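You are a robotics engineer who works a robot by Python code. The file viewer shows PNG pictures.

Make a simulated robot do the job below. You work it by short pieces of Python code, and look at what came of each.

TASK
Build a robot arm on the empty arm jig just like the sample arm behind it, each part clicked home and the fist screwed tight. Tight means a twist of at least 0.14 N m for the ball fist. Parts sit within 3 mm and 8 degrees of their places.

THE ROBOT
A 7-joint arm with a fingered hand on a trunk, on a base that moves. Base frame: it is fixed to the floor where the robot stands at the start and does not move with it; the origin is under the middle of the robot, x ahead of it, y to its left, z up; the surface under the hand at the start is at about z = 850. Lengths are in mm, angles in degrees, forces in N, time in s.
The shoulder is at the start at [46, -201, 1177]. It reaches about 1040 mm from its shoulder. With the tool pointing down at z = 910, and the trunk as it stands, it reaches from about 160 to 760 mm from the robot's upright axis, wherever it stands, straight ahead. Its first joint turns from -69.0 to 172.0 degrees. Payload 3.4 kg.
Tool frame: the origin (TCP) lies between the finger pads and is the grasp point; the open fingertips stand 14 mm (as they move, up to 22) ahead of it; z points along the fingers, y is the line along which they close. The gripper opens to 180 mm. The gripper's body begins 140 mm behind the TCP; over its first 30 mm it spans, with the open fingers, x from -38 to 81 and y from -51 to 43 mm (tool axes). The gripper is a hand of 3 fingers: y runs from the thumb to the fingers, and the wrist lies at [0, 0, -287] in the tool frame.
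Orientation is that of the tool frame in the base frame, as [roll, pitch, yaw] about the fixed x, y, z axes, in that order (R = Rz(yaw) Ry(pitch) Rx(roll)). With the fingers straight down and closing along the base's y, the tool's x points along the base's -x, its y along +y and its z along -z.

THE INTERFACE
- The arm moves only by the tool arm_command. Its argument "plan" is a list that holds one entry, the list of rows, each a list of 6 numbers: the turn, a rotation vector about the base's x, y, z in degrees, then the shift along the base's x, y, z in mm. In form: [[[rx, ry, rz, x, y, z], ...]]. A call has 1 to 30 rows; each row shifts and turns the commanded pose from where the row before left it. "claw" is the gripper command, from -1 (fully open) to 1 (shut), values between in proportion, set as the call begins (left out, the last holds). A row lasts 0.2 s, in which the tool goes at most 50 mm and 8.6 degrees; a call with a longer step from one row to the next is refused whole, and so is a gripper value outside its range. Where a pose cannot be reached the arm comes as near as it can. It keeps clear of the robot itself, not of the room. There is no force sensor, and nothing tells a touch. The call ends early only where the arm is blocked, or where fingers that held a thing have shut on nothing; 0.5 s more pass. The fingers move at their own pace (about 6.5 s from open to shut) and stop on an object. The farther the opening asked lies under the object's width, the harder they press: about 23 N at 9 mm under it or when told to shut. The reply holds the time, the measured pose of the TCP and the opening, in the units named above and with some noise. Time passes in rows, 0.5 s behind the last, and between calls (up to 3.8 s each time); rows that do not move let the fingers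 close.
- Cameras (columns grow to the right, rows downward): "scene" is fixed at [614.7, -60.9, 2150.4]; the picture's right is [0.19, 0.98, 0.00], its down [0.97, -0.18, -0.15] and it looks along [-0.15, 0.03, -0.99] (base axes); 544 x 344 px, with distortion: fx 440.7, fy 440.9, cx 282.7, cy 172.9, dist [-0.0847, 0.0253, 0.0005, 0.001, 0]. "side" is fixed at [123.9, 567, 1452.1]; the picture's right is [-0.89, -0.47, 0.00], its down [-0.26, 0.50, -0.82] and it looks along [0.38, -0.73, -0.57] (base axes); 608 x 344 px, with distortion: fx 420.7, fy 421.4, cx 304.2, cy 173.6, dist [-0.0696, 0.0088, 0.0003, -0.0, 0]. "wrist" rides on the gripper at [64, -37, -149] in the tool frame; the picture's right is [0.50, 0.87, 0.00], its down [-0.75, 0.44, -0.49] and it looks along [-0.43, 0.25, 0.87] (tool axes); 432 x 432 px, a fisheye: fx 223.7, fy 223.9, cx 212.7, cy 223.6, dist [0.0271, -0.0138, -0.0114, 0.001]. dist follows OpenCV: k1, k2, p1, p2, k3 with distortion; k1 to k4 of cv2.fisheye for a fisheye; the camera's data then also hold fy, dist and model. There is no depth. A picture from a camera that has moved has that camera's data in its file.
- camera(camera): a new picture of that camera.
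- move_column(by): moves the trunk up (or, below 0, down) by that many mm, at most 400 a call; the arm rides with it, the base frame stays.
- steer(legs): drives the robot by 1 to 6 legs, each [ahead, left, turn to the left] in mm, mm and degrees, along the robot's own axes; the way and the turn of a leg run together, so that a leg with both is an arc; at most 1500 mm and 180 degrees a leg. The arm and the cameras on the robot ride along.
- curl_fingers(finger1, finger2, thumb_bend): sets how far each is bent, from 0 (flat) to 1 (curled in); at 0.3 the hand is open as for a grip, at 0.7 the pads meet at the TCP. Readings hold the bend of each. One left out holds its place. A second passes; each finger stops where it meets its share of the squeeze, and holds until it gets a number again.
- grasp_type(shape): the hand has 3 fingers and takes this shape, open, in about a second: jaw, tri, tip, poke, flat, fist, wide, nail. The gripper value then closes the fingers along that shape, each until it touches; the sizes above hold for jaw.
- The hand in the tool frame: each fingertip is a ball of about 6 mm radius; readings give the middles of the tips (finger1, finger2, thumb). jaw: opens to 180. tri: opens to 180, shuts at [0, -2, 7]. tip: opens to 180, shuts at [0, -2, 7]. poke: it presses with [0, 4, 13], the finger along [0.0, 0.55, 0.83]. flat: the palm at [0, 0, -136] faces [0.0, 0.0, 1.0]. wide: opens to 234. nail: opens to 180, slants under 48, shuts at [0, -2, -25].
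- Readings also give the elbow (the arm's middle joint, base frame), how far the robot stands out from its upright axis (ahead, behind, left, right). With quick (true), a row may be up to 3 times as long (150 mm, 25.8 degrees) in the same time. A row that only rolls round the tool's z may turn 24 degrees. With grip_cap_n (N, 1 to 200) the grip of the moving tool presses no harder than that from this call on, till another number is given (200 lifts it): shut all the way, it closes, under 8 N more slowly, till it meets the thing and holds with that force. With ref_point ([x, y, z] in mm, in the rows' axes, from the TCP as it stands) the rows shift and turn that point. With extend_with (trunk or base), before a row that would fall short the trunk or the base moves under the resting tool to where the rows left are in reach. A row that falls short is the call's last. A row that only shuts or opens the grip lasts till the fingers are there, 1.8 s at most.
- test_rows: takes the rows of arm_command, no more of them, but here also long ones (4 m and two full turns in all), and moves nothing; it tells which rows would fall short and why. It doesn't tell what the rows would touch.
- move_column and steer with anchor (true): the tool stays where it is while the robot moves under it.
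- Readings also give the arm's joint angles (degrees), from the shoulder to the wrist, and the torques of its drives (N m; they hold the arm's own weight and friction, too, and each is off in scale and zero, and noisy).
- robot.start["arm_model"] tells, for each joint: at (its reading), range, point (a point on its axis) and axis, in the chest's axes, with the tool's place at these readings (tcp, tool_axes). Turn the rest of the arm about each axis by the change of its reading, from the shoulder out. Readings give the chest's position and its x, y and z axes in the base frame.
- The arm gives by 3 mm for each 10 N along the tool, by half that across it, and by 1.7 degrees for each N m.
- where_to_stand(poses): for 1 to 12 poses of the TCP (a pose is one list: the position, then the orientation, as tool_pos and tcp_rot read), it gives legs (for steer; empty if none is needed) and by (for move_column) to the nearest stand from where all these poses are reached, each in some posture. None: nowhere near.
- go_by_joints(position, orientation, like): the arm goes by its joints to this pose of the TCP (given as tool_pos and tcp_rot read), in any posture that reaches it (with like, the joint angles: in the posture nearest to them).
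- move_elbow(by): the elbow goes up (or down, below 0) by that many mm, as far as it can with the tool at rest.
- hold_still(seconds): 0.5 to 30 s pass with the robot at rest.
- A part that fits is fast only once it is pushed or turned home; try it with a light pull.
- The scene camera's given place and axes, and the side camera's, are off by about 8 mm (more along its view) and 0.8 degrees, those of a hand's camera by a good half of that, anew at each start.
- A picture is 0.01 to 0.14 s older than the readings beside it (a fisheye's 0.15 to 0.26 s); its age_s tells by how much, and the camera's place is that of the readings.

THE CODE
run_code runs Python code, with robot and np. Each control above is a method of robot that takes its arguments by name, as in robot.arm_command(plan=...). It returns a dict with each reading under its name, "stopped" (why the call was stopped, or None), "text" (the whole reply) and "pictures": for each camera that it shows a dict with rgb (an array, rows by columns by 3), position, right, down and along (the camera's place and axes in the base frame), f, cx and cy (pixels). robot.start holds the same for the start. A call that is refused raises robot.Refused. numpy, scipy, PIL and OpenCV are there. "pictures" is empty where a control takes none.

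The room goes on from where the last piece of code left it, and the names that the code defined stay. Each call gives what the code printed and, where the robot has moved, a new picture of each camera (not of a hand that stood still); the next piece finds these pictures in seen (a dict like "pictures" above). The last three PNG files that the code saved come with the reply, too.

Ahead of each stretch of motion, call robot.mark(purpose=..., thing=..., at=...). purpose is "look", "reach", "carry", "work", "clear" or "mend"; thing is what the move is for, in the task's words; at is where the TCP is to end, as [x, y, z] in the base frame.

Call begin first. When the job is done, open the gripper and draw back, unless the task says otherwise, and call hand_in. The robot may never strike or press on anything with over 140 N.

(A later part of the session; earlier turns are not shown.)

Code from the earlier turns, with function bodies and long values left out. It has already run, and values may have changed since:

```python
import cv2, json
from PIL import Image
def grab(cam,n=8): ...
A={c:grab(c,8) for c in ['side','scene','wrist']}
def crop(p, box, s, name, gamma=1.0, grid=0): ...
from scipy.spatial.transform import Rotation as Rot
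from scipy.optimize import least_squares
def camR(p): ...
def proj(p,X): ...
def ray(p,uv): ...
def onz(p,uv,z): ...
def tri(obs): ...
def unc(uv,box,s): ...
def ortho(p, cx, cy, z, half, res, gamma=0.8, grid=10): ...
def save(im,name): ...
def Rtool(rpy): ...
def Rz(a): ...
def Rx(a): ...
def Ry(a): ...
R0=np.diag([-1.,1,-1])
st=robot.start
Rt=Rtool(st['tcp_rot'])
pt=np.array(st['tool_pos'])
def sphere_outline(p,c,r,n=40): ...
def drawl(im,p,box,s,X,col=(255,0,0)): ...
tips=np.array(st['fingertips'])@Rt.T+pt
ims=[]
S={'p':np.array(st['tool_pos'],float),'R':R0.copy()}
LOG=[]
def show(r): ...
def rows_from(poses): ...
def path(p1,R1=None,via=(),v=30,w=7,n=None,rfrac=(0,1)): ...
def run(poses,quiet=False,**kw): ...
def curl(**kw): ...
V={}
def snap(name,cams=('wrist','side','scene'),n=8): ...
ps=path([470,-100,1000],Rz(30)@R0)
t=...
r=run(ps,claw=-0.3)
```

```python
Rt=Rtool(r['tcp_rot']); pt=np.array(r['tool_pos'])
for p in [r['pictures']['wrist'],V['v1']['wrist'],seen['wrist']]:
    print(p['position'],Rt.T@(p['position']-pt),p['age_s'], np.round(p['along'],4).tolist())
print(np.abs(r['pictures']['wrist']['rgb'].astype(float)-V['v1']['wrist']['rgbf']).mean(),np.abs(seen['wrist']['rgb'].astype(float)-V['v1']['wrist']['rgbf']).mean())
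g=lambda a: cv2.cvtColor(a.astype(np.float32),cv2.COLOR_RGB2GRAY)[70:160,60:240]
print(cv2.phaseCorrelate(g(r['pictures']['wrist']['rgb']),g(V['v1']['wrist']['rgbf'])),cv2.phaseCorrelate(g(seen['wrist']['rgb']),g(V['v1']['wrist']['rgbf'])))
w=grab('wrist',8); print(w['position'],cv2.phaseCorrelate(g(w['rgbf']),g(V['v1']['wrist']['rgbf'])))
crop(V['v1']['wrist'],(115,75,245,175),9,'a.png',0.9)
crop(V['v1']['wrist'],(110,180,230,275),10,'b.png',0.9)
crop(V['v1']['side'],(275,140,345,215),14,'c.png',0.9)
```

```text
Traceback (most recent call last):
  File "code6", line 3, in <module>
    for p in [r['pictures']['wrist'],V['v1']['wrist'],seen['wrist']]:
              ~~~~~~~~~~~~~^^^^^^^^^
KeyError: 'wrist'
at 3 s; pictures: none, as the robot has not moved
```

```python
for p in [V['v1']['wrist'],seen['wrist']]:
    print(p['position'],Rt.T@(p['position']-pt),p['age_s'], np.round(p['along'],4).tolist())
g=lambda a: cv2.cvtColor(a.astype(np.float32),cv2.COLOR_RGB2GRAY)[70:160,60:240]
print(cv2.phaseCorrelate(g(seen['wrist']['rgb']),g(V['v1']['wrist']['rgbf'])))
w=grab('wrist',8); print(w['position'],cv2.phaseCorrelate(g(w['rgbf']),g(V['v1']['wrist']['rgbf'])))
for i in range(4):
    q=robot.camera(camera='wrist')['pictures']['wrist']; print(q['position'],q['along'].tolist(),q['age_s'])
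crop(w,(115,75,245,175),9,'a.png',0.9)
crop(w,(110,180,230,275),10,'b.png',0.9)
crop(V['v1']['side'],(275,140,345,215),14,'c.png',0.9)
```

```text
[ 433.1 -164.1 1153.4] [  64.83  -37.95 -148.56] 0.219 [0.2458, 0.4229, -0.8722]
[ 433.1 -164.1 1153.4] [  64.83  -37.95 -148.56] 0.219 [0.2458, 0.4229, -0.8722]
((0.0005642864528709879, 0.01125661259213473), 0.9940580375842106)
[ 433.1 -164.1 1153.4] ((0.007989915721893226, 0.01733995511619213), 1.0010318306640342)
[ 433.1 -164.1 1153.4] [0.2458, 0.4229, -0.8722] 0.219
[ 433.1 -164.1 1153.4] [0.2458, 0.4229, -0.8722] 0.219
[ 433.1 -164.1 1153.4] [0.2458, 0.4229, -0.8722] 0.219
[ 433.1 -164.1 1153.4] [0.2458, 0.4229, -0.8722] 0.219
at 3 s; pictures: a.png, b.png, c.png
```

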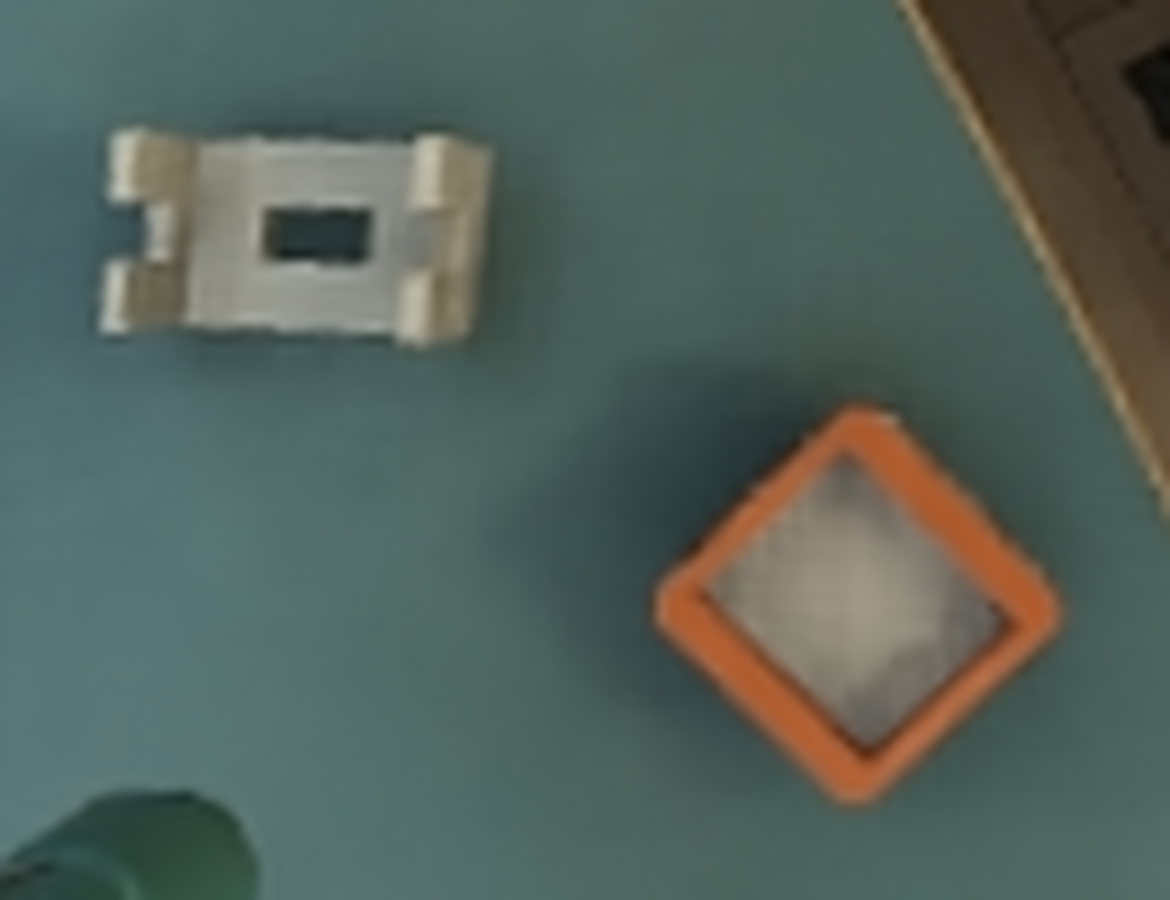

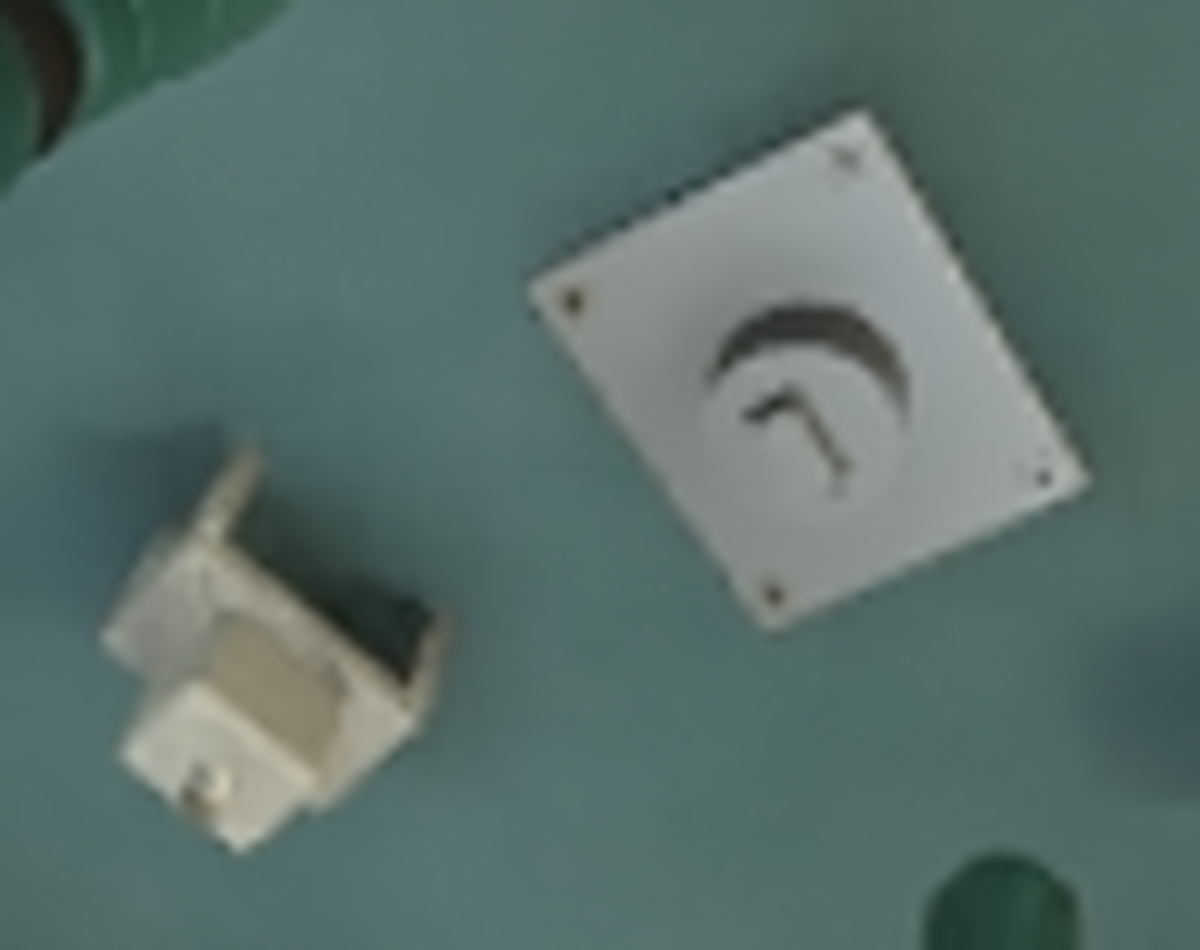

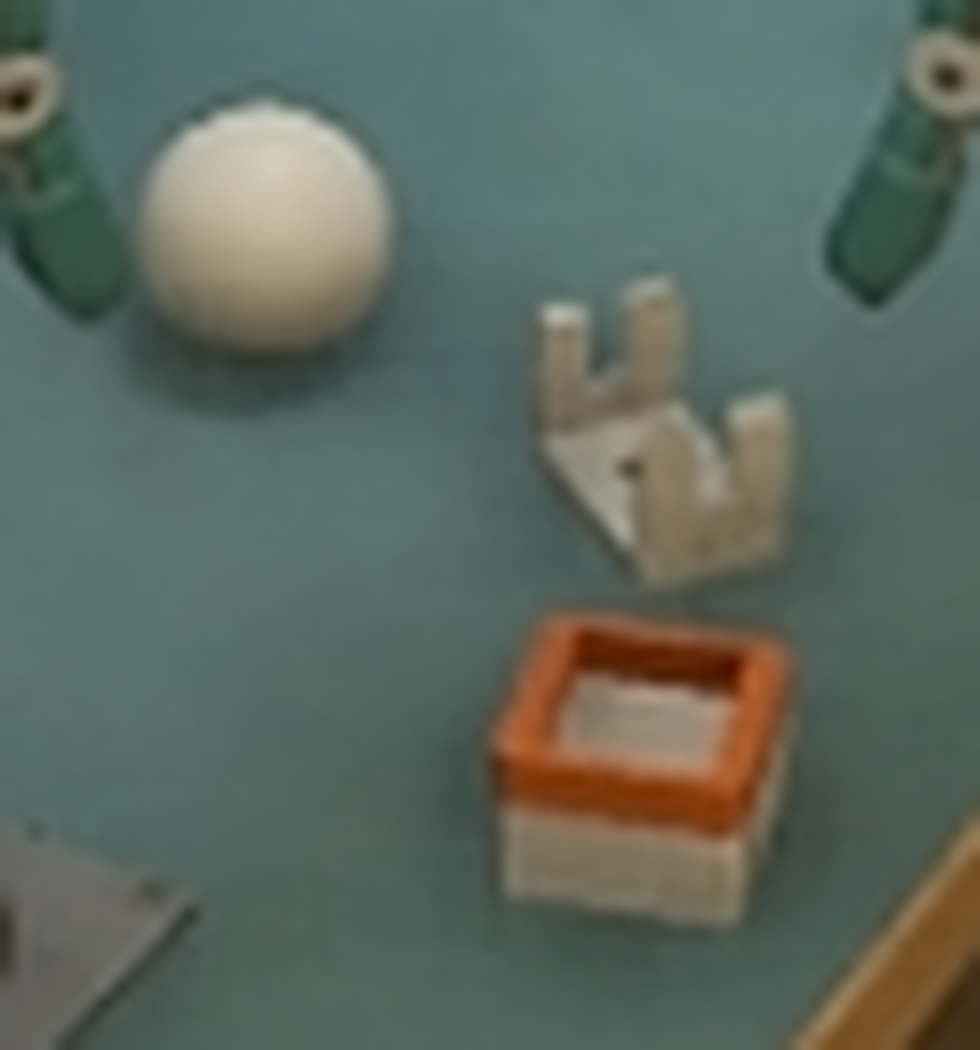

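```python
import os,time
print(os.cpu_count())
# nominal camera mount from start picture
RC=R0.T@camR(V['v0']['wrist']); 
print(np.round(RC,4).tolist()); 
print(Rot.from_matrix(camR(V['v1']['wrist'])@camR(V['v0']['wrist']).T).as_rotvec(degrees=True))
def U(box,s): return lambda *uv: unc(uv,box,s)
w1a=U((115,75),9); w1b=U((110,180),10); s1=U((275,140),14); s0c=U((215,135),9); s0b=U((180,215),10); w0c=U((190,155),10); w0b=U((30,80),4); c0=U((190,160),5); s0a=U((135,120),10); w0s=U((115,240),10)
PT={
'jig_fl':[('v1','wrist',w1b(773,594)),('v0','wrist',w0b(497,461)),('v0','side',s0c(340,692)),('v0','scene',c0(510,332))],
'jig_fr':[('v1','wrist',w1b(573,300)),('v0','wrist',w0b(388,401)),('v0','side',s0c(477,564)),('v0','scene',c0(410,349))],
'jig_nl':[('v1','wrist',w1b(1040,473)),('v0','wrist',w0b(544,375)),('v0','side',s0c(504,758)),('v0','scene',c0(498,252))],
'jig_nr':[('v1','wrist',w1b(846,158)),('v0','wrist',w0b(429,311)),('v0','side',s0c(636,620)),('v0','scene',c0(398,268))],
'ball':[('v1','wrist',np.array([88,130.5])),('v0','wrist',w0b(87,312)),('v0','side',s0c(711,191)),('v0','scene',c0(141,438))],
'sball':[('v0','wrist',w0s(264,938)),('v0','side',s0a(252,210)),('v0','scene',c0(728,601))],
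'red_t1':[('v0','wrist',w0c(1115,655)),('v0','side',s0b(412,838))],
'red_t2':[('v0','wrist',w0c(1040,773)),('v0','side',s0b(270,795)),('v0','scene',c0(915,103))],
'red_t3':[('v0','wrist',w0c(905,715)),('v0','side',s0b(370,652))],
'red_t4':[('v0','wrist',w0c(978,595)),('v0','side',s0b(515,697))],
'yel_t1':[('v0','wrist',w0c(365,333)),('v0','side',s0b(818,240))],
'yel_t2':[('v0','wrist',w0c(230,433)),('v0','side',s0b(732,172))],
'yel_t3':[('v0','wrist',w0c(105,288)),('v0','side',s0b(868,95))],
'yel_t4':[('v0','wrist',w0c(235,187)),('v0','side',s0b(955,165))],
'blu_t1':[('v0','wrist',w0c(355,938)),('v0','side',s0b(185,265))],
'blu_t2':[('v0','wrist',w0c(235,1003)),('v0','side',s0b(130,185))],
'blu_t3':[('v0','wrist',w0c(140,870)),('v0','side',s0b(285,120))],
'blu_b4':[('v0','wrist',w0c(262,695)),('v0','side',s0b(372,362))],
'lnk_1':[('v1','wrist',w1a(858,392)),('v1','side',s1(795,645))],
'lnk_2':[('v1','wrist',w1a(1072,612)),('v1','side',s1(752,785))],
'lnk_3':[('v1','wrist',w1a(858,815)),('v1','side',s1(490,750))],
'lnk_4':[('v1','wrist',w1a(645,602)),('v1','side',s1(550,610))],
'brk_hole':[('v1','wrist',w1a(316,234)),('v0','wrist',w0b(179,149)),('v0','scene',c0(150,281))],
'brk_p1':[('v1','wrist',w1a(115,298)),('v1','side',s1(563,314))],
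'brk_p2':[('v1','wrist',w1a(124,165)),('v1','side',s1(650,290))],
'brk_p3':[('v1','wrist',w1a(428,172)),('v1','side',s1(757,408))],
'stud':[('v1','wrist',w1b(203,795)),('v0','wrist',w0b(339,597)),('v0','side',s0c(185,352)),('v0','scene',c0(467,465))],
'smp_nl':[('v0','wrist',w0s(635,255)),('v0','side',s0a(395,1035)),('v0','scene',c0(745,515))],
'smp_nr':[('v0','wrist',w0s(352,115)),('v0','side',s0a(618,855)),('v0','scene',c0(624,533))],
}
def corr(p,d):
    q=dict(p); R=camR(p); R2=R@Rot.from_rotvec(d[3:6],degrees=True).as_matrix()
    q['position']=p['position']+R@np.asarray(d[:3]); q['right'],q['down'],q['along']=R2.T; return q
names=list(PT)
X0=np.array([tri([(V[v][c],uv) for v,c,uv in PT[n]])[0] for n in names])
ci={'wrist':0,'side':6,'scene':12}
def res(x):
    X=x[18:].reshape(-1,3); o=[]
    cs={(v,c):corr(V[v][c],x[ci[c]:ci[c]+6]) for v in ['v0','v1'] for c in ci}
    for n,P in zip(names,X):
        for v,c,uv in PT[n]: o+=list((proj(cs[v,c],P)[0]-uv)/0.4)
    o+=list(x[:18]/np.array([3,3,3,.4,.4,.4]+[6,6,10,.6,.6,.6]*2))
    o+=list((X[:4,2]-X[:4,2].mean())/0.2)
    return np.array(o)
sol=least_squares(res,np.r_[np.zeros(18),X0.ravel()],loss='soft_l1')
print(sol.x[:18].reshape(3,6),np.sqrt(np.mean(sol.fun**2)))
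cov=np.linalg.inv(sol.jac.T@sol.jac); sd=np.sqrt(np.diag(cov)); print(sd[:18].reshape(3,6))
for n,P,s_ in zip(names,sol.x[18:].reshape(-1,3),sd[18:].reshape(-1,3)): print(n,P,s_)
```

```text
2
[[0.5007, -0.7542, -0.4248], [0.8656, 0.4354, 0.2472], [-0.0015, -0.4915, 0.8709]]
[-0.25 -0.02 29.97]
[[-0.05 -0.7  -1.35 -0.24  0.24 -0.  ]
 [-2.66 -0.24  7.7   0.14 -0.26 -0.14]
 [ 8.74 -1.18  7.3   0.45  0.09  0.37]] 0.42245952361982914
[[2.15 2.46 2.92 0.31 0.27 0.26]
 [4.17 4.68 6.29 0.3  0.24 0.35]
 [7.87 5.51 7.47 0.26 0.36 0.32]]
jig_fl [565.92 -14.92 855.81] [1.54 1.48 4.3 ]
jig_fr [563.65 -73.75 855.8 ] [1.5  1.35 4.31]
jig_nl [517.89 -12.97 855.79] [1.75 1.57 4.3 ]
jig_nr [515.91 -72.3  855.81] [1.73 1.44 4.3 ]
ball [ 584.76 -234.1   872.73] [1.63 1.74 4.85]
sball [ 722.95   60.32 1031.12] [1.77 1.6  4.03]
red_t1 [458.94 233.14 894.78] [2.38 2.69 4.08]
red_t2 [485.15 237.19 894.69] [2.3  2.67 4.12]
red_t3 [488.8  205.27 895.62] [2.21 2.47 4.12]
red_t4 [462.05 201.36 895.43] [2.31 2.5  4.08]
yel_t1 [476.97  83.22 895.51] [2.07 1.84 4.12]
yel_t2 [503.34  73.6  893.86] [1.99 1.76 4.19]
yel_t3 [491.05  43.5  895.34] [2.   1.67 4.19]
yel_t4 [466.02  52.84 895.14] [2.16 1.78 4.16]
blu_t1 [579.71 144.86 894.21] [1.9  2.02 4.33]
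blu_t2 [603.46 132.85 894.73] [1.87 1.95 4.39]
blu_t3 [587.72 103.28 894.07] [2.12 1.9  4.48]
blu_b4 [564.05 116.33 851.25] [1.96 1.97 4.54]
lnk_1 [ 441.36 -155.48  877.89] [2.23 1.68 4.38]
lnk_2 [ 431.   -115.54  879.88] [2.29 1.69 4.19]
lnk_3 [ 470.83 -104.74  879.67] [2.03 1.58 4.25]
lnk_4 [ 480.74 -145.32  877.97] [1.99 1.56 4.42]
brk_hole [ 495.72 -216.04  858.88] [1.97 1.92 5.3 ]
brk_p1 [ 518.2  -221.74  881.37] [1.9  1.81 4.9 ]
brk_p2 [ 507.26 -236.5   881.07] [1.96 1.94 4.97]
brk_p3 [ 473.7  -210.72  881.64] [2.09 1.8  4.71]
stud [634.78 -53.82 910.29] [1.29 1.27 4.25]
smp_nl [694.11  96.39 854.52] [1.78 1.85 4.87]
smp_nr [690.51  26.41 855.46] [1.63 1.56 4.88]
at 3 s; pictures: none, as the robot has not moved
```

```python
def bend(r): return 0.3+0.4*(95.7-r)/89
robot.mark(purpose='reach',thing='shoulder bracket',at=[477,-203,878])
r=curl(finger1=bend(21),finger2=bend(21),thumb_bend=bend(60))
r=run(path([476.5,-202.6,922],Rz(53)@R0,via=[[476.5,-202.6,960]],v=25))
snap('v2'); w=V['v2']['wrist']; print(w['position'])
```

```text
t 3.9 stop None pos [470.3, -99.6, 1004.6] rot [-179.8, -0.1, -150.0] err [0.3 0.4 4.6] rerr [-0.22 -0.01  0.  ]
   gap 59.2 bend [0.63, 0.63, 0.46] tips [[19.3, 11.3, 8.1], [-18.5, 10.8, 7.7], [-0.1, -60.7, 6.9]]
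   q [106.0, 40.8, -86.4, 105.2, -79.3, 98.4, 125.5] tau [18.77, -1.46, 10.49, -3.59, 0.54, -0.22, 0.04] elbow [350.3, -426.9, 1235.0] base [-0.9, 2.1, 0.2]
t 5.9 stop None pos [478.4, -200.1, 923.4] rot [179.9, 0.2, -127.1] err [1.9 2.5 1.4] rerr [ 0.22 -0.04 -0.1 ]
   gap 59.3 bend [0.63, 0.63, 0.46] tips [[19.3, 11.3, 8.1], [-18.5, 10.8, 7.7], [-0.1, -60.7, 6.9]]
   q [97.5, 55.6, -87.5, 108.9, -87.4, 93.8, 90.4] tau [16.75, -0.57, 10.58, -2.15, 0.54, -0.38, 0.06] elbow [290.4, -500.9, 1186.4] base [-0.9, 2.1, 0.2]
[ 467.7 -273.7 1072.3]
at 6 s; pictures: scene, wrist, side
```

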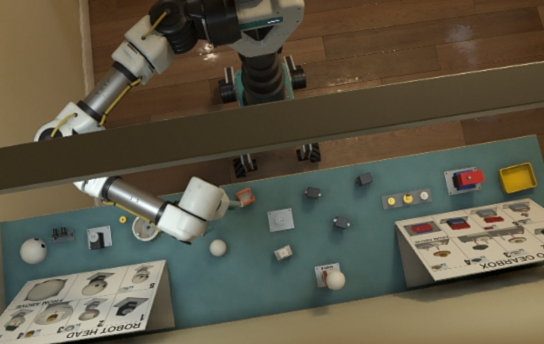

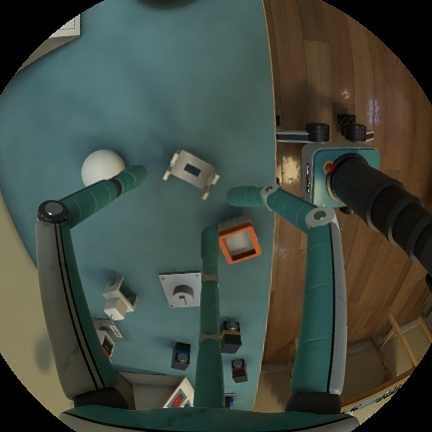

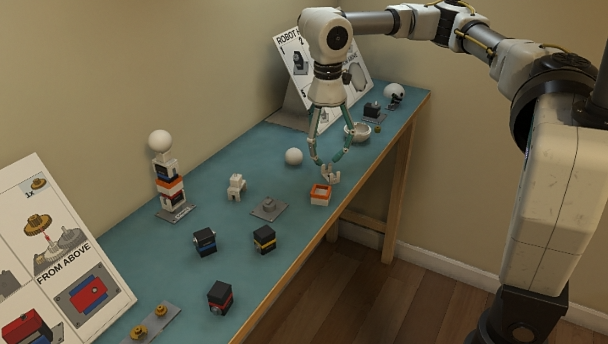

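```python
crop(w,(115,135,275,270),7,'a.png',0.9)
crop(w,(85,260,215,370),9,'b.png',0.8)
crop(V['v2']['side'],(290,130,355,210),14,'c.png',0.9)
```

```text
at 6 s; pictures: a.png, b.png, c.png
```

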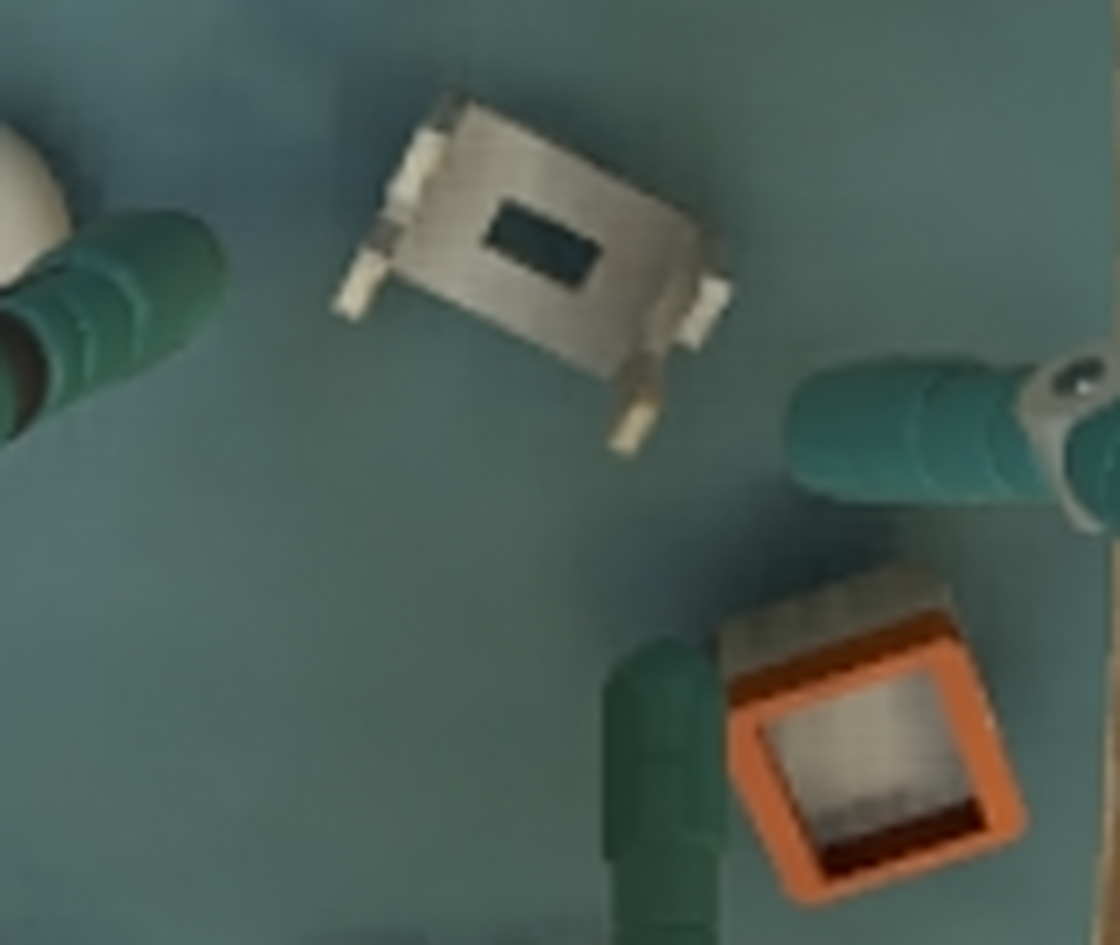

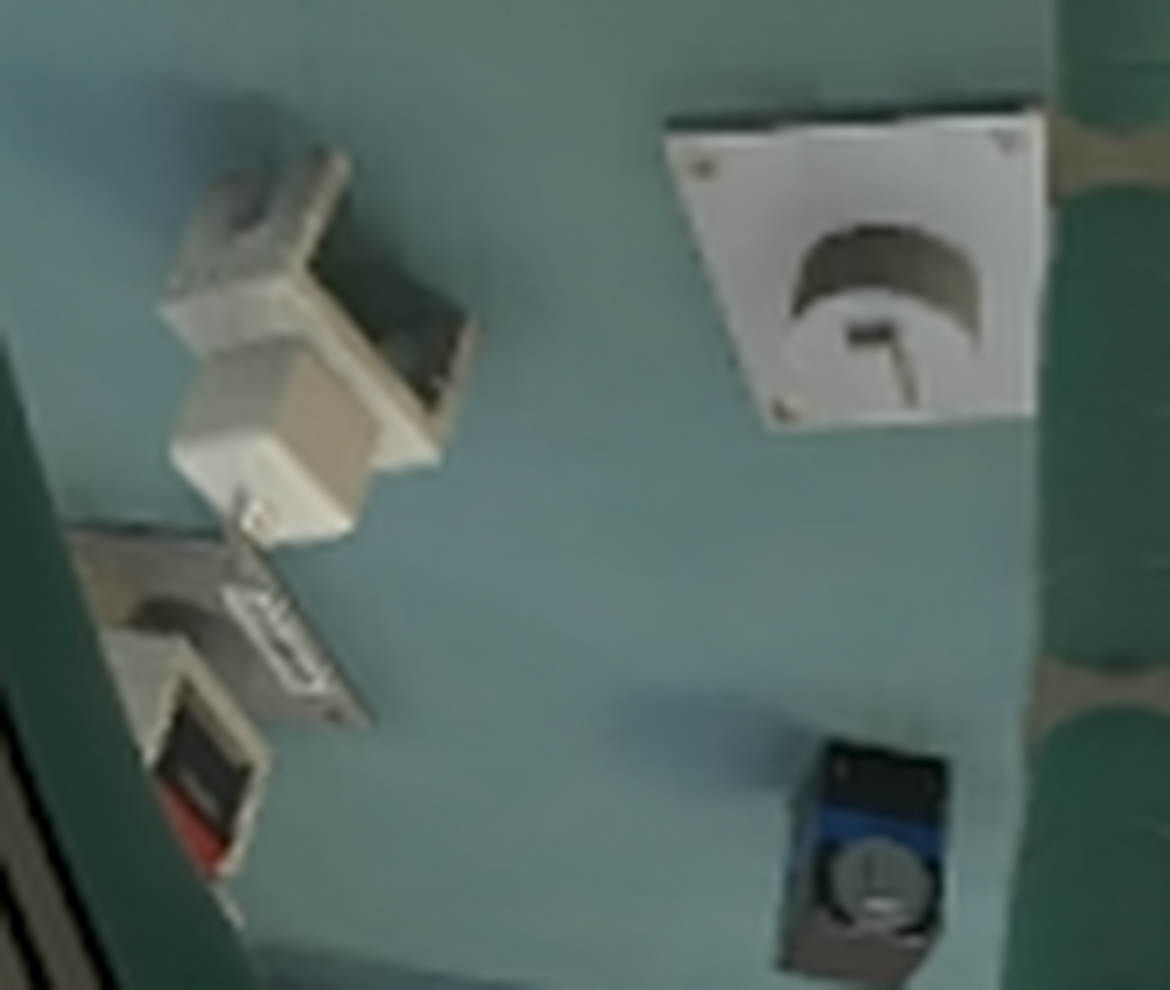

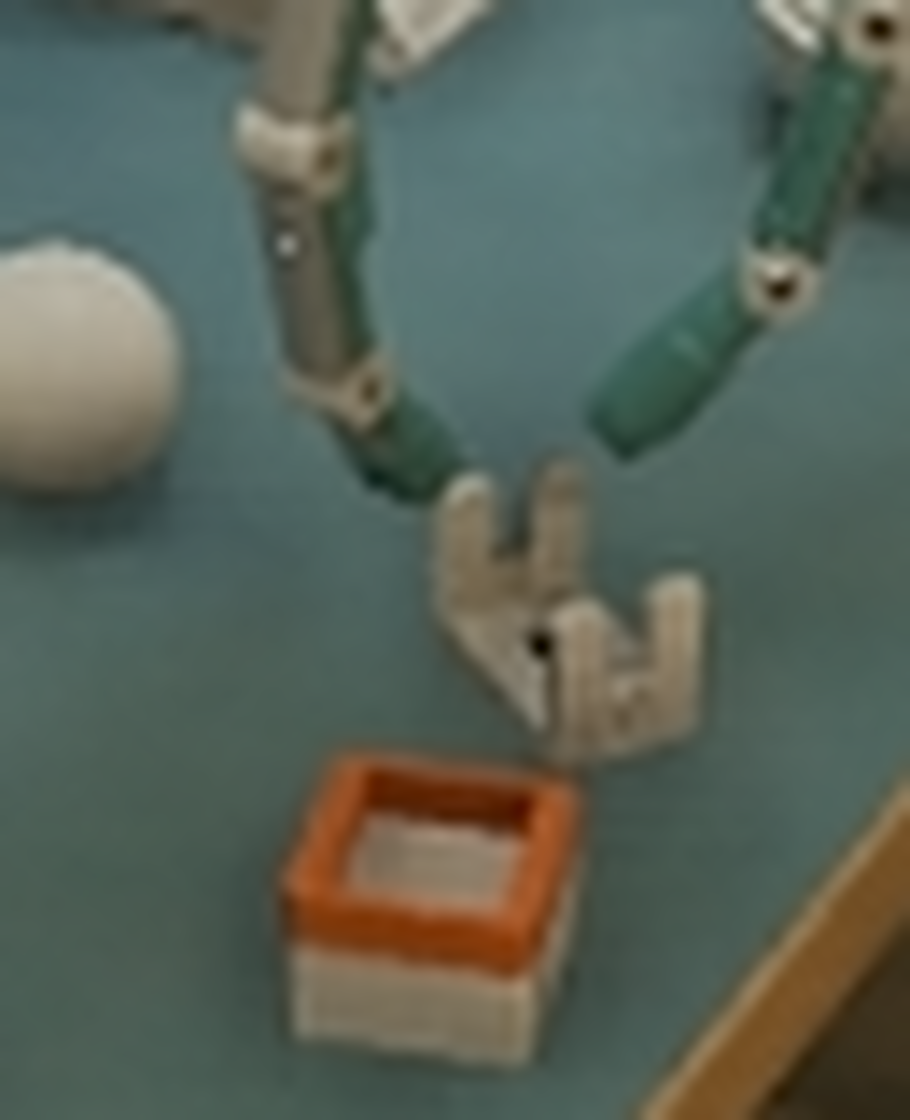

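```python
import scipy.sparse as sps
PAR=dict(zt=851.,
 jig_x=540.9,jig_y=-43.5,jig_a=-2.,jig_px=59.,jig_py=70.,jig_t=4.,jig_r=14.,jig_h=17.,jig_kx=7.,jig_ky=15.,jig_kh=4.,jig_sx=24.,jig_sy=30.,
 brk_x=495.7,brk_y=-217.,brk_a=53.,brk_L=47.,brk_W=27.,brk_t=5.,brk_w=4.5,brk_H=31.,brk_s=9.,brk_sb=13.,brk_hx=8.5,brk_hy=16.,
 srv_L=32.,srv_W=26.5,srv_H=44.,srv_b0=22.,srv_b1=29.,srv_hz=12.,srv_hr=10.,srv_ht=2.,srv_pr=4.,srv_pl=6.,srv_bo=0.4,
 red_x=473.7,red_y=219.2,red_a=6.,yel_x=484.3,yel_y=63.3,yel_a=-21.,blu_x=583.7,blu_y=124.3,blu_a=-28.,
 lnk_x=456.,lnk_y=-130.3,lnk_a=15.,lnk_X=41.,lnk_Y=41.,lnk_o=0.6,lnk_H=29.,lnk_h=21.,lnk_px=33.,lnk_py=27.5,lnk_d=12.,
 arm_x=634.8,arm_y=-53.8,arm_a=12.,arm_L=47.,arm_W=27.,arm_t=5.,arm_w=4.5,arm_H=31.,arm_s=9.,arm_sb=17.,arm_bx=22.,arm_by=24.,arm_bh=22.,arm_sr=3.,arm_sh=7.,
 bal_x=584.8,bal_y=-234.1,bal_r=23.5,bal_c=22.)
for c in ci:
    for i in range(6): PAR['%s%d'%(c,i)]=sol.x[ci[c]+i]
def B(x0,x1,y0,y1,z0,z1,g): return ('b',np.array([x0,y0,z0],np.float32),np.array([x1,y1,z1],np.float32),g)
def C(ax,c,r,a0,a1,g): return ('c',ax,c,r,a0,a1,g)
def prims(o,P):
    k=o[:3]; fam='srv' if k in('red','yel','blu') else k
    d={n[4:]:v for n,v in P.items() if n.startswith(fam+'_')}
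    if k=='jig':
        return [B(-d['px']/2,d['px']/2,-d['py']/2,d['py']/2,0,d['t'],0),C(2,(0,0),d['r'],d['t'],d['h'],1),B(-d['kx']/2,d['kx']/2,-d['ky']/2,d['ky']/2,d['h'],d['h']+d['kh'],2)]+[C(2,(a*d['sx'],b*d['sy']),1.8,d['t'],d['t']+.3,3+i) for i,(a,b) in enumerate([(1,1),(1,-1),(-1,1),(-1,-1)])]
    if k=='brk':
        l,w,s,hx,hy=d['L']/2,d['W']/2,d['s']/2,d['hx']/2,d['hy']/2; li=l-d['w']
        o_=[B(-w,-hx,-li,li,0,d['t'],0),B(hx,w,-li,li,0,d['t'],0),B(-hx,hx,-li,-hy,0,d['t'],0),B(-hx,hx,hy,li,0,d['t'],0)]
        for g_,(a,b) in zip((1,2),[(-l,-li),(li,l)]):
            o_+=[B(-w,-s,a,b,0,d['H'],g_),B(s,w,a,b,0,d['H'],g_),B(-s,s,a,b,0,d['sb'],g_+2)]
        return o_
    if fam=='srv':
        l,w,H=d['L']/2,d['W']/2,d['H']; f=(lambda z:H-z) if k=='blu' else (lambda z:z); b0,b1=sorted([f(d['b0']),f(d['b1'])]); e=d['bo']
        return [B(-w,w,-l,l,0,H,0),B(-w-e,w+e,-l-e,l+e,b0,b1,1),C(1,(0,f(d['hz'])),d['hr'],-l-d['ht'],l+d['ht'],2),C(1,(0,f(d['hz'])),d['pr'],-l-d['pl'],l+d['pl'],3)]
    if k=='lnk':
        o_=[]; px,py=d['px']/2,d['py']/2
        for g_,x,y,z0,z1 in [(0,d['X']/2-d['o'],d['Y']/2-d['o'],0,d['h']),(1,d['X']/2,d['Y']/2,d['h'],d['H'])]:
            o_+=[B(-x,-px,-y,y,z0,z1,g_),B(px,x,-y,y,z0,z1,g_),B(-px,px,-y,-py,z0,z1,g_),B(-px,px,py,y,z0,z1,g_)]
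            e=.02; o_+=[B(-px,-px+e,-py,py,z0,z1-e,g_+3),B(px-e,px,-py,py,z0,z1-e,g_+3),B(-px,px,-py,-py+e,z0,z1-e,g_+3),B(-px,px,py-e,py,z0,z1-e,g_+3)]
        return o_+[B(-px,px,-py,py,0,d['H']-d['d'],2)]
    if k=='arm':
        l,w,s,H=d['L']/2,d['W']/2,d['s']/2,d['H']; li=l-d['w']
        o_=[B(-w,w,-li,li,H-d['t'],H,0),B(-d['bx']/2,d['bx']/2,-d['by']/2,d['by']/2,H,H+d['bh'],3),C(2,(0,0),d['sr'],H+d['bh'],H+d['bh']+d['sh'],4)]
        for g_,(a,b) in zip((1,2),[(-l,-li),(li,l)]):
            o_+=[B(-w,-s,a,b,0,H,g_),B(s,w,a,b,0,H,g_),B(-s,s,a,b,d['sb'],H,g_)]
        return o_
    if k=='bal': return [('s',np.array([0,0,d['c']]),d['r'],0)]
def pose(o,P):
    R=Rot.from_rotvec([P.get(o+'_rx',0),P.get(o+'_ry',0),0],degrees=True).as_matrix()@Rz(P.get(o+'_a',0))
    return np.array([P[o+'_x'],P[o+'_y'],P.get(o+'_z',P['zt'])]),R
def cast(org,D,objs,P):
    n=D.shape[1]; T=np.full(n,1e9,np.float32); ID=np.zeros(n,np.int32)
    for io,o in enumerate(objs):
        t,R=pose(o,P); og=(R.T@(org-t)).astype(np.float32); d=R.T.astype(np.float32)@D; d[np.abs(d)<1e-7]=1e-7; inv=1/d
        for pr in prims(o,P):
            base=1+io*80+pr[-1]*10
            if pr[0]=='b':
                a=(pr[1]-og)[:,None]*inv; b=(pr[2]-og)[:,None]*inv; lo=np.minimum(a,b); hi=np.maximum(a,b)
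                t0=lo.max(0); m=np.nonzero((t0<hi.min(0))&(t0<T))[0]
                T[m]=t0[m]; ID[m]=base+lo[:,m].argmax(0)
            elif pr[0]=='c':
                _,ax,c,r_,a0,a1,_=pr; i,j=[q for q in range(3) if q!=ax]; ox,oy=float(og[i]-c[0]),float(og[j]-c[1])
                aa=d[i]**2+d[j]**2; bb=ox*d[i]+oy*d[j]; disc=aa*r_*r_-(ox*d[j]-oy*d[i])**2; m=np.nonzero(disc>0)[0]; sq=np.sqrt(disc[m])
                s0=(-bb[m]-sq)/aa[m]; s1_=(-bb[m]+sq)/aa[m]; u=(a0-og[ax])*inv[ax,m]; v=(a1-og[ax])*inv[ax,m]; lo=np.minimum(u,v); hi=np.maximum(u,v)
                t0=np.maximum(s0,lo); ok=(t0<np.minimum(s1_,hi))&(t0<T[m]); T[m[ok]]=t0[ok]; ID[m[ok]]=base+(s0>lo)[ok]
            else:
                oc=og.astype(float)-pr[1]; bb=oc@d; disc=bb*bb-(oc@oc-pr[2]**2); m=np.nonzero(disc>0)[0]; t0=-bb[m]-np.sqrt(disc[m]); ok=t0<T[m]; T[m[ok]]=t0[ok]; ID[m[ok]]=base
    return ID,T
def CAM(v,c,P=None):
    P=PAR if P is None else P
    return corr(V[v][c],np.array([P['%s%d'%(c,i)]+P.get('%s.%s%d'%(v,c,i),0) for i in range(6)]))
def edges(o,P):
    t,R=pose(o,P); E=[]
    for pr in prims(o,P):
        if pr[0]=='b':
            lo,hi=pr[1],pr[2]
            for ax in range(3):
                i,j=[q for q in range(3) if q!=ax]
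                for a in (lo[i],hi[i]):
                    for b in (lo[j],hi[j]):
                        n=max(2,int((hi[ax]-lo[ax])*1.2)); q=np.zeros((n,3)); q[:,ax]=np.linspace(lo[ax],hi[ax],n); q[:,i]=a; q[:,j]=b; E.append(q)
        elif pr[0]=='c':
            _,ax,c,r_,a0,a1,_=pr; i,j=[q for q in range(3) if q!=ax]; th=np.linspace(0,2*np.pi,max(8,int(r_*8)))
            for a in (a0,a1):
                q=np.zeros((len(th),3)); q[:,ax]=a; q[:,i]=c[0]+r_*np.cos(th); q[:,j]=c[1]+r_*np.sin(th); E.append(q)
    return np.vstack(E)@R.T+t if E else None
def outline(p,objs,P):
    E=[]
    for o in objs:
        if o[:3]=='bal': t,R=pose(o,P); E.append(sphere_outline(p,t+R@[0,0,P['bal_c']],P['bal_r']+.02,120))
        else: E.append(edges(o,P))
    return np.vstack(E)
def overlay(v,c,objs,size=400,pad=5,P=None,gamma=.75,hid=False,mask=None):
    P=PAR if P is None else P; p=CAM(v,c,P); E=outline(p,objs,P); uv=proj(p,E)
    D=E-p['position']; L=np.linalg.norm(D,axis=1); ID,T=cast(p['position'],(D/L[:,None]).T.astype(np.float32),objs,P)
    ce=(uv.min(0)+uv.max(0))/2; h=(uv.max(0)-uv.min(0)).max()/2+pad; s=size/2/h
    M=np.array([[s,0,size/2-s*ce[0]],[0,s,size/2-s*ce[1]]])
    src=p['rgbf'] if mask is None else p['rgbf']*(0.5+0.5*mask[...,None]).astype(np.float32)
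    im=(np.clip(cv2.warpAffine(src,M,(size,size),flags=cv2.INTER_LANCZOS4)/255,0,1)**gamma*255).astype(np.uint8)
    for u,ok in zip(uv,T>L-.3):
        q=np.round(s*(u-ce)+size/2).astype(int)
        if (ok or hid) and 0<=q.min() and q.max()<size-1: im[q[1]:q[1]+1+(size>500),q[0]:q[0]+1+(size>500)]=(255,0,255) if ok else (0,255,255)
    return im
def sheet(ims,name,nc=3):
    ims=list(ims)
    while len(ims)%nc: ims.append(np.zeros_like(ims[0]))
    save(np.vstack([np.hstack(ims[i:i+nc]) for i in range(0,len(ims),nc)]),name)
def toolpose(v):
    p=V[v]['wrist']; R=camR(p)@RC.T; return p['position']-R@np.array([64.1,-37.1,-149.]),R
def fingermask(v,c):
    p=CAM(v,c); t,R=toolpose(v); m=np.ones(p['rgb'].shape[:2],np.uint8)
    for tp in V[v]['r']['fingertips']:
        tp=np.array(tp); r_=np.hypot(*tp[:2]); u=np.r_[tp[:2]/r_,0]; ang=np.radians(np.interp(r_,[6,21,65,96],[55,50,25,0]))
        k1=tp+34*(u*np.sin(ang)-np.array([0,0,np.cos(ang)])); k2=u*np.interp(r_,[6,21,65,96],[56,62,78,76])+[0,0,-66]; k3=u*33+[0,0,-136]
        for a,b,rad in [(tp,k1,9.5),(k1,k2,10.5),(k2,k3,11.5)]:
            q=np.vstack([proj(p,sphere_outline(p,R@x+t,rad,16)) for x in np.linspace(a,b,4)])
            cv2.fillConvexPoly(m,cv2.convexHull(np.round(q).astype(np.int32)),0)
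    return m
class Blk:
    def __init__(s,v,c,objs,SS=3,pad=4,wt=1.,extra=None,roi=None):
        s.v,s.c,s.objs,s.wt=v,c,objs,wt; p=CAM(v,c); H,W=p['rgb'].shape[:2]
        m=np.zeros((H,W),np.uint8)
        for o in (roi or objs): cv2.fillConvexPoly(m,cv2.convexHull(np.round(proj(p,outline(p,[o],PAR))).astype(np.int32)),1)
        K=lambda r_: cv2.getStructuringElement(cv2.MORPH_ELLIPSE,(2*r_+1,2*r_+1))
        m=cv2.dilate(m,K(pad))*fingermask(v,c)
        if extra is not None: m=m*extra
        s.m=m; m2=cv2.dilate(m,K(2)); yy,xx=np.nonzero(m2); rng=np.random.default_rng(0)
        n=SS*SS; off=np.stack([((np.arange(n)*(SS if SS!=3 else 2)%n if False else (np.arange(n)%SS)*SS+np.arange(n)//SS)+.5)/n-.5,(np.arange(n)+.5)/n-.5],1)
        uv=(np.stack([xx,yy],1)[:,None]+off[None]+(rng.random((len(xx),n,2))-.5)/n).reshape(-1,2)
        s.D=(ray(p,uv)@camR(p)).T.astype(np.float32)
        y,x=np.nonzero(m); idx=-np.ones((H+8,W+8),int); idx[y+4,x+4]=np.arange(len(x)); sg={'wrist':.55,'side':.55,'scene':.8}[c]
        I,J,Wt=[],[],[]; ru=np.round(uv).astype(int)
        for dx in range(-2,3):
            for dy in range(-2,3):
                q=ru+[dx,dy]; k=idx[q[:,1]+4,q[:,0]+4]; w_=np.exp(-((q-uv)**2).sum(1)/2/sg**2); ok=(k>=0)&(w_>.01); I.append(k[ok]); J.append(np.nonzero(ok)[0]); Wt.append(w_[ok])
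        M=sps.csr_matrix((np.concatenate(Wt),(np.concatenate(I),np.concatenate(J))),shape=(len(x),len(uv)),dtype=np.float32)
        s.M=(sps.diags(1/np.asarray(M.sum(1)).ravel())@M).tocsr(); s.x,s.y=x-x.min(),y-y.min(); s.sh=(s.y.max()+1,s.x.max()+1)
        s.nrm=1; s.nrm=s.lp(np.ones((len(x),1),np.float32)); s.img=s.hp((np.sqrt(p['rgbf'][y,x]+10)*20).astype(np.float32))
    def lp(s,A_):
        out=np.empty(A_.shape,np.float32)
        for i in range(0,A_.shape[1],4):
            a=A_[:,i:i+4]; z=np.zeros(s.sh+(a.shape[1],),np.float32); z[s.y,s.x]=a
            out[:,i:i+4]=cv2.GaussianBlur(z,(0,0),2.0,borderType=cv2.BORDER_CONSTANT).reshape(z.shape)[s.y,s.x]
        return out/s.nrm
    def hp(s,A_): return A_-0.93*s.lp(A_)
    def ids(s,P):
        p=CAM(s.v,s.c,P); return cast(p['position'],camR(p).astype(np.float32)@s.D,s.objs,P)[0]
    def lin(s,P,free):
        ID=s.ids(P); u,inv=np.unique(ID,return_inverse=True)
        Cv=np.asarray((s.M@sps.csr_matrix((np.ones(len(ID),np.float32),(np.arange(len(ID)),inv)))).todense()); ar=Cv.sum(0); G=[]
        for k in np.nonzero(ar>25)[0]:
            for z in (s.x,s.y): G.append(Cv[:,k]*(z-(Cv[:,k]@z)/ar[k])/10)
        Bm=s.hp(np.c_[Cv,np.array(G).T].astype(np.float32) if G else Cv).astype(float); mean=s.img.mean(0)/.07
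        Hi=np.linalg.inv(Bm.T@Bm+0.03*np.eye(Bm.shape[1])); y0=s.img-.07*mean; col=Hi@(Bm.T@y0); r_=y0-Bm@col
        lut=np.zeros((1+80*len(s.objs)+1,3),np.float32); lut[u]=col[:len(u)]
        fams={('srv' if o[:3] in('red','yel','blu') else o[:3]) for o in s.objs}
        def dep(n):
            if n=='zt': return any(o+'_z' not in P for o in s.objs)
            if '_' not in n: return n[:-1]==s.c or n[:-1]==s.v+'.'+s.c
            a,b=n.split('_'); return a in s.objs if b in('x','y','z','a','rx','ry') else a in fams
        dist=np.linalg.norm(CAM(s.v,s.c)['position']-pose(s.objs[0],P)[0]); mm=0.35*dist/V[s.v][s.c]['f']
        ns=[n for n in free if dep(n)]; J=[]
        for n in ns:
            h=np.degrees(mm/dist) if ('_' not in n and n[-1] in '34') else np.degrees(mm/dist)*2.5 if ('_' not in n and n[-1]=='5') else np.degrees(mm/22) if n.split('_')[-1] in('a','rx','ry') else mm
            a=s.ids({**P,n:P[n]+h}); b=s.ids({**P,n:P[n]-h}); j=s.hp(s.M@(lut[a]-lut[b]))/(2*h); j=j-Bm@(Hi@(Bm.T@j)); J.append(j.ravel())
        e=np.sqrt((r_**2).mean(1)); sc=max(np.sqrt((e**2).mean()),2.); w_=np.repeat(1/np.sqrt(1+(e/(2*sc))**2),3)/sc/3.5*s.wt; s.rms=sc
        return ns,np.array(J).T*w_[:,None] if ns else None,r_.ravel()*w_
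PRI={}
for c,sg in [('wrist',[3,3,3,.4,.4,.4]),('side',[6,6,10,.6,.6,.6]),('scene',[6,6,10,.6,.6,.6])]:
    for i in range(6): PRI['%s%d'%(c,i)]=(0,sg[i])
def fit(blks,free,it=4,verbose=True,gain=1.0):
    ix={n:i for i,n in enumerate(free)}; P0_={n:PAR[n] for n in free}
    for k in range(it):
        H=np.zeros((len(free),)*2); g_=np.zeros(len(free))
        for b in blks:
            ns,J,r_=b.lin(PAR,free)
            if not ns: continue
            ii=[ix[n] for n in ns]; H[np.ix_(ii,ii)]+=J.T@J; g_[ii]+=J.T@r_
        for n in free:
            m,sg=PRI.get(n,(P0_[n],10 if n=='zt' or n.split('_')[-1] in('x','y','z','a') else 2)); H[ix[n],ix[n]]+=1/sg**2; g_[ix[n]]+=(m-PAR[n])/sg**2
        d=np.linalg.solve(H,g_)*gain
        for n in free: PAR[n]=float(PAR[n]+d[ix[n]])
    sd=np.sqrt(np.diag(np.linalg.inv(H)))
    if verbose: print('step %.2f rms'%np.abs(d).max(),[round(float(b.rms),1) for b in blks]); print('  '.join('%s=%.2f(%.2f)'%(n,PAR[n],s_) for n,s_ in zip(free,sd)))
LST=[(v,'wrist',[o]) for o in ['jig','brk','lnk','arm'] for v in ['v0','v1','v2']]
sheet([overlay(*a,mask=fingermask(*a[:2])) for a in LST[:6]],'a.png'); sheet([overlay(*a,mask=fingermask(*a[:2])) for a in LST[6:]],'b.png')
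sheet([overlay('v1','side',[o],size=300) for o in ['jig','brk','lnk','arm','red','blu','yel','bal']],'c.png',4)
t0=time.time(); b=Blk('v2','wrist',['brk']); b.lin(PAR,list(PAR)); print(time.time()-t0,b.rms)
```

```text
0.14612174034118652 9.86765923119935
at 6 s; pictures: a.png, b.png, c.png
```

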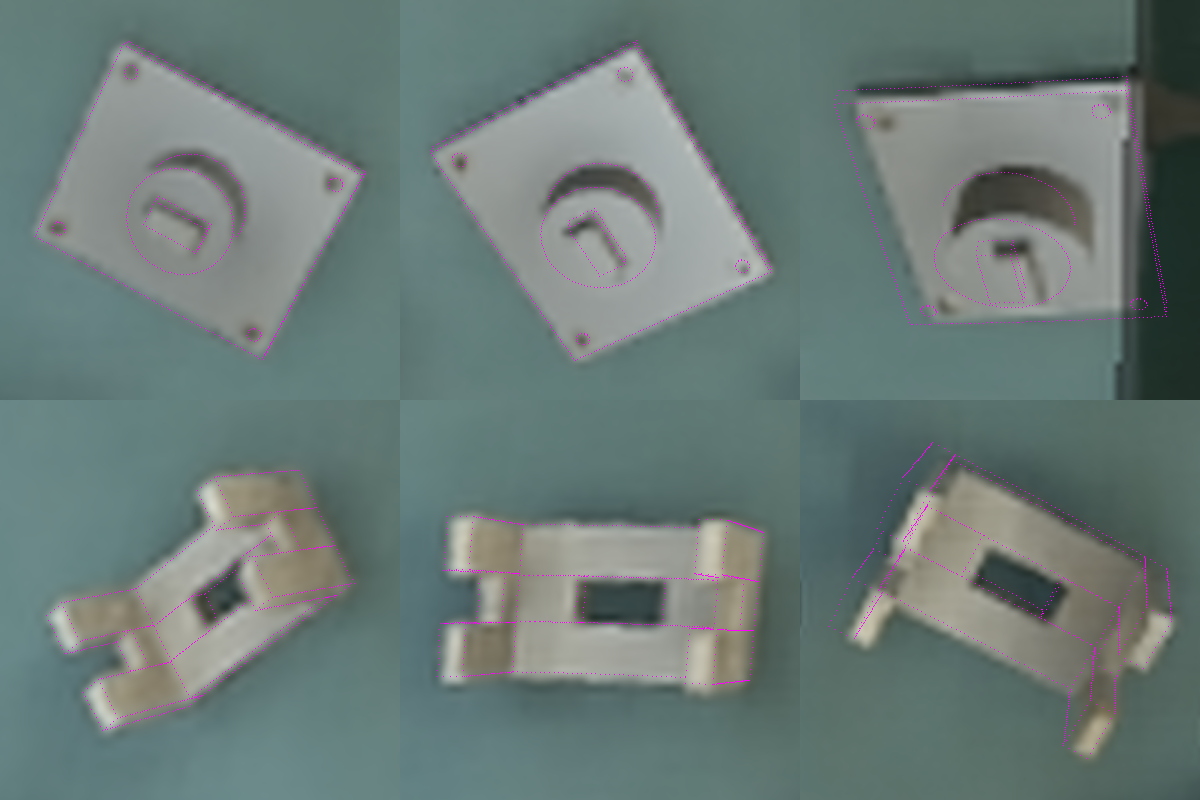

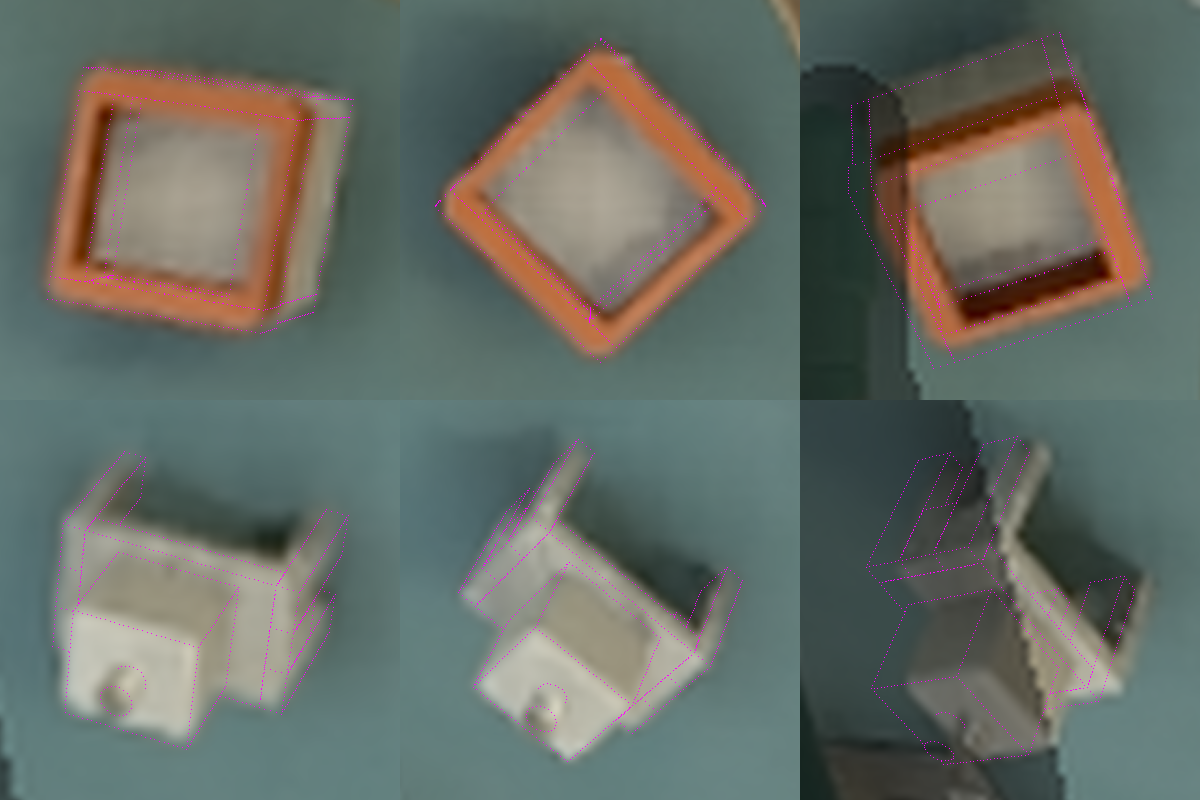

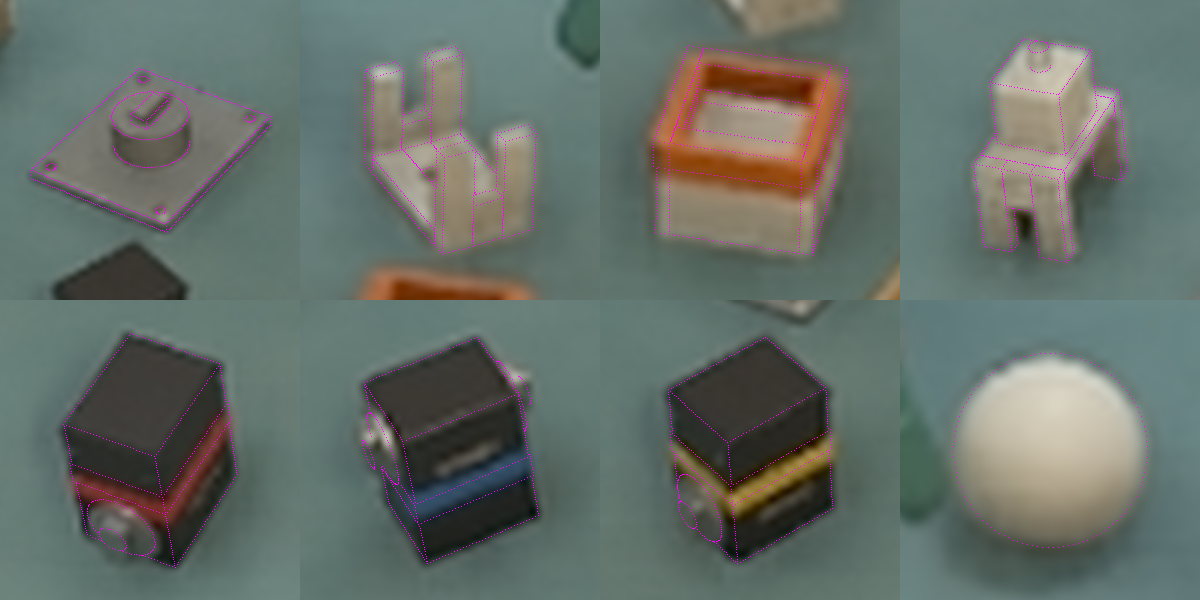

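```python
g=lambda a: cv2.cvtColor(a.astype(np.float32),cv2.COLOR_RGB2GRAY)[135:215,150:225]
w2=grab('wrist'); print(w2['position'],cv2.phaseCorrelate(g(w2['rgbf']),g(V['v2']['wrist']['rgbf'])))
def hold(t=0.5):
    r=robot.hold_still(seconds=t); S['last']=r; LOG.append((S['p'].copy(),S['R'].copy(),{k:v for k,v in r.items() if k!='pictures'})); show(r); return r
hold(0.5)
V['v2old']=V['v2']; snap('v2'); w2=V['v2']['wrist']
print(w2['position'],cv2.phaseCorrelate(g(w2['rgbf']),g(V['v2old']['wrist']['rgbf'])))
print(toolpose('v2')[0],toolpose('v2old')[0])
sheet([overlay(v,'wrist',[o]) for v in ['v2old','v2'] for o in ['jig','brk','lnk']],'a.png')
```

```text
[ 467.7 -273.7 1072.3] ((0.49690873661809576, 0.0006354320026531468), 1.010799338499705)
t 6.4 stop None pos [478.6, -200.0, 923.5] rot [180.0, 0.2, -127.1] err [2.1 2.6 1.5] rerr [ 0.16 -0.12 -0.1 ]
   gap 59.3 bend [0.63, 0.63, 0.46] tips [[19.3, 11.3, 8.1], [-18.5, 10.8, 7.7], [-0.1, -60.7, 6.9]]
   q [97.5, 55.7, -87.5, 108.9, -87.5, 93.8, 90.5] tau [17.44, -1.39, 10.05, -2.68, 0.45, -0.18, 0.02] elbow [290.4, -500.9, 1186.4] base [-0.9, 2.1, 0.2]
[ 467.3 -273.8 1072.7] ((20.7216124350312, 4.767214265331873), 0.29107041613260903)
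[ 477.28 -199.74  924.03] [ 476.98 -199.45  923.68]
at 6 s; pictures: scene, wrist, side, a.png
```

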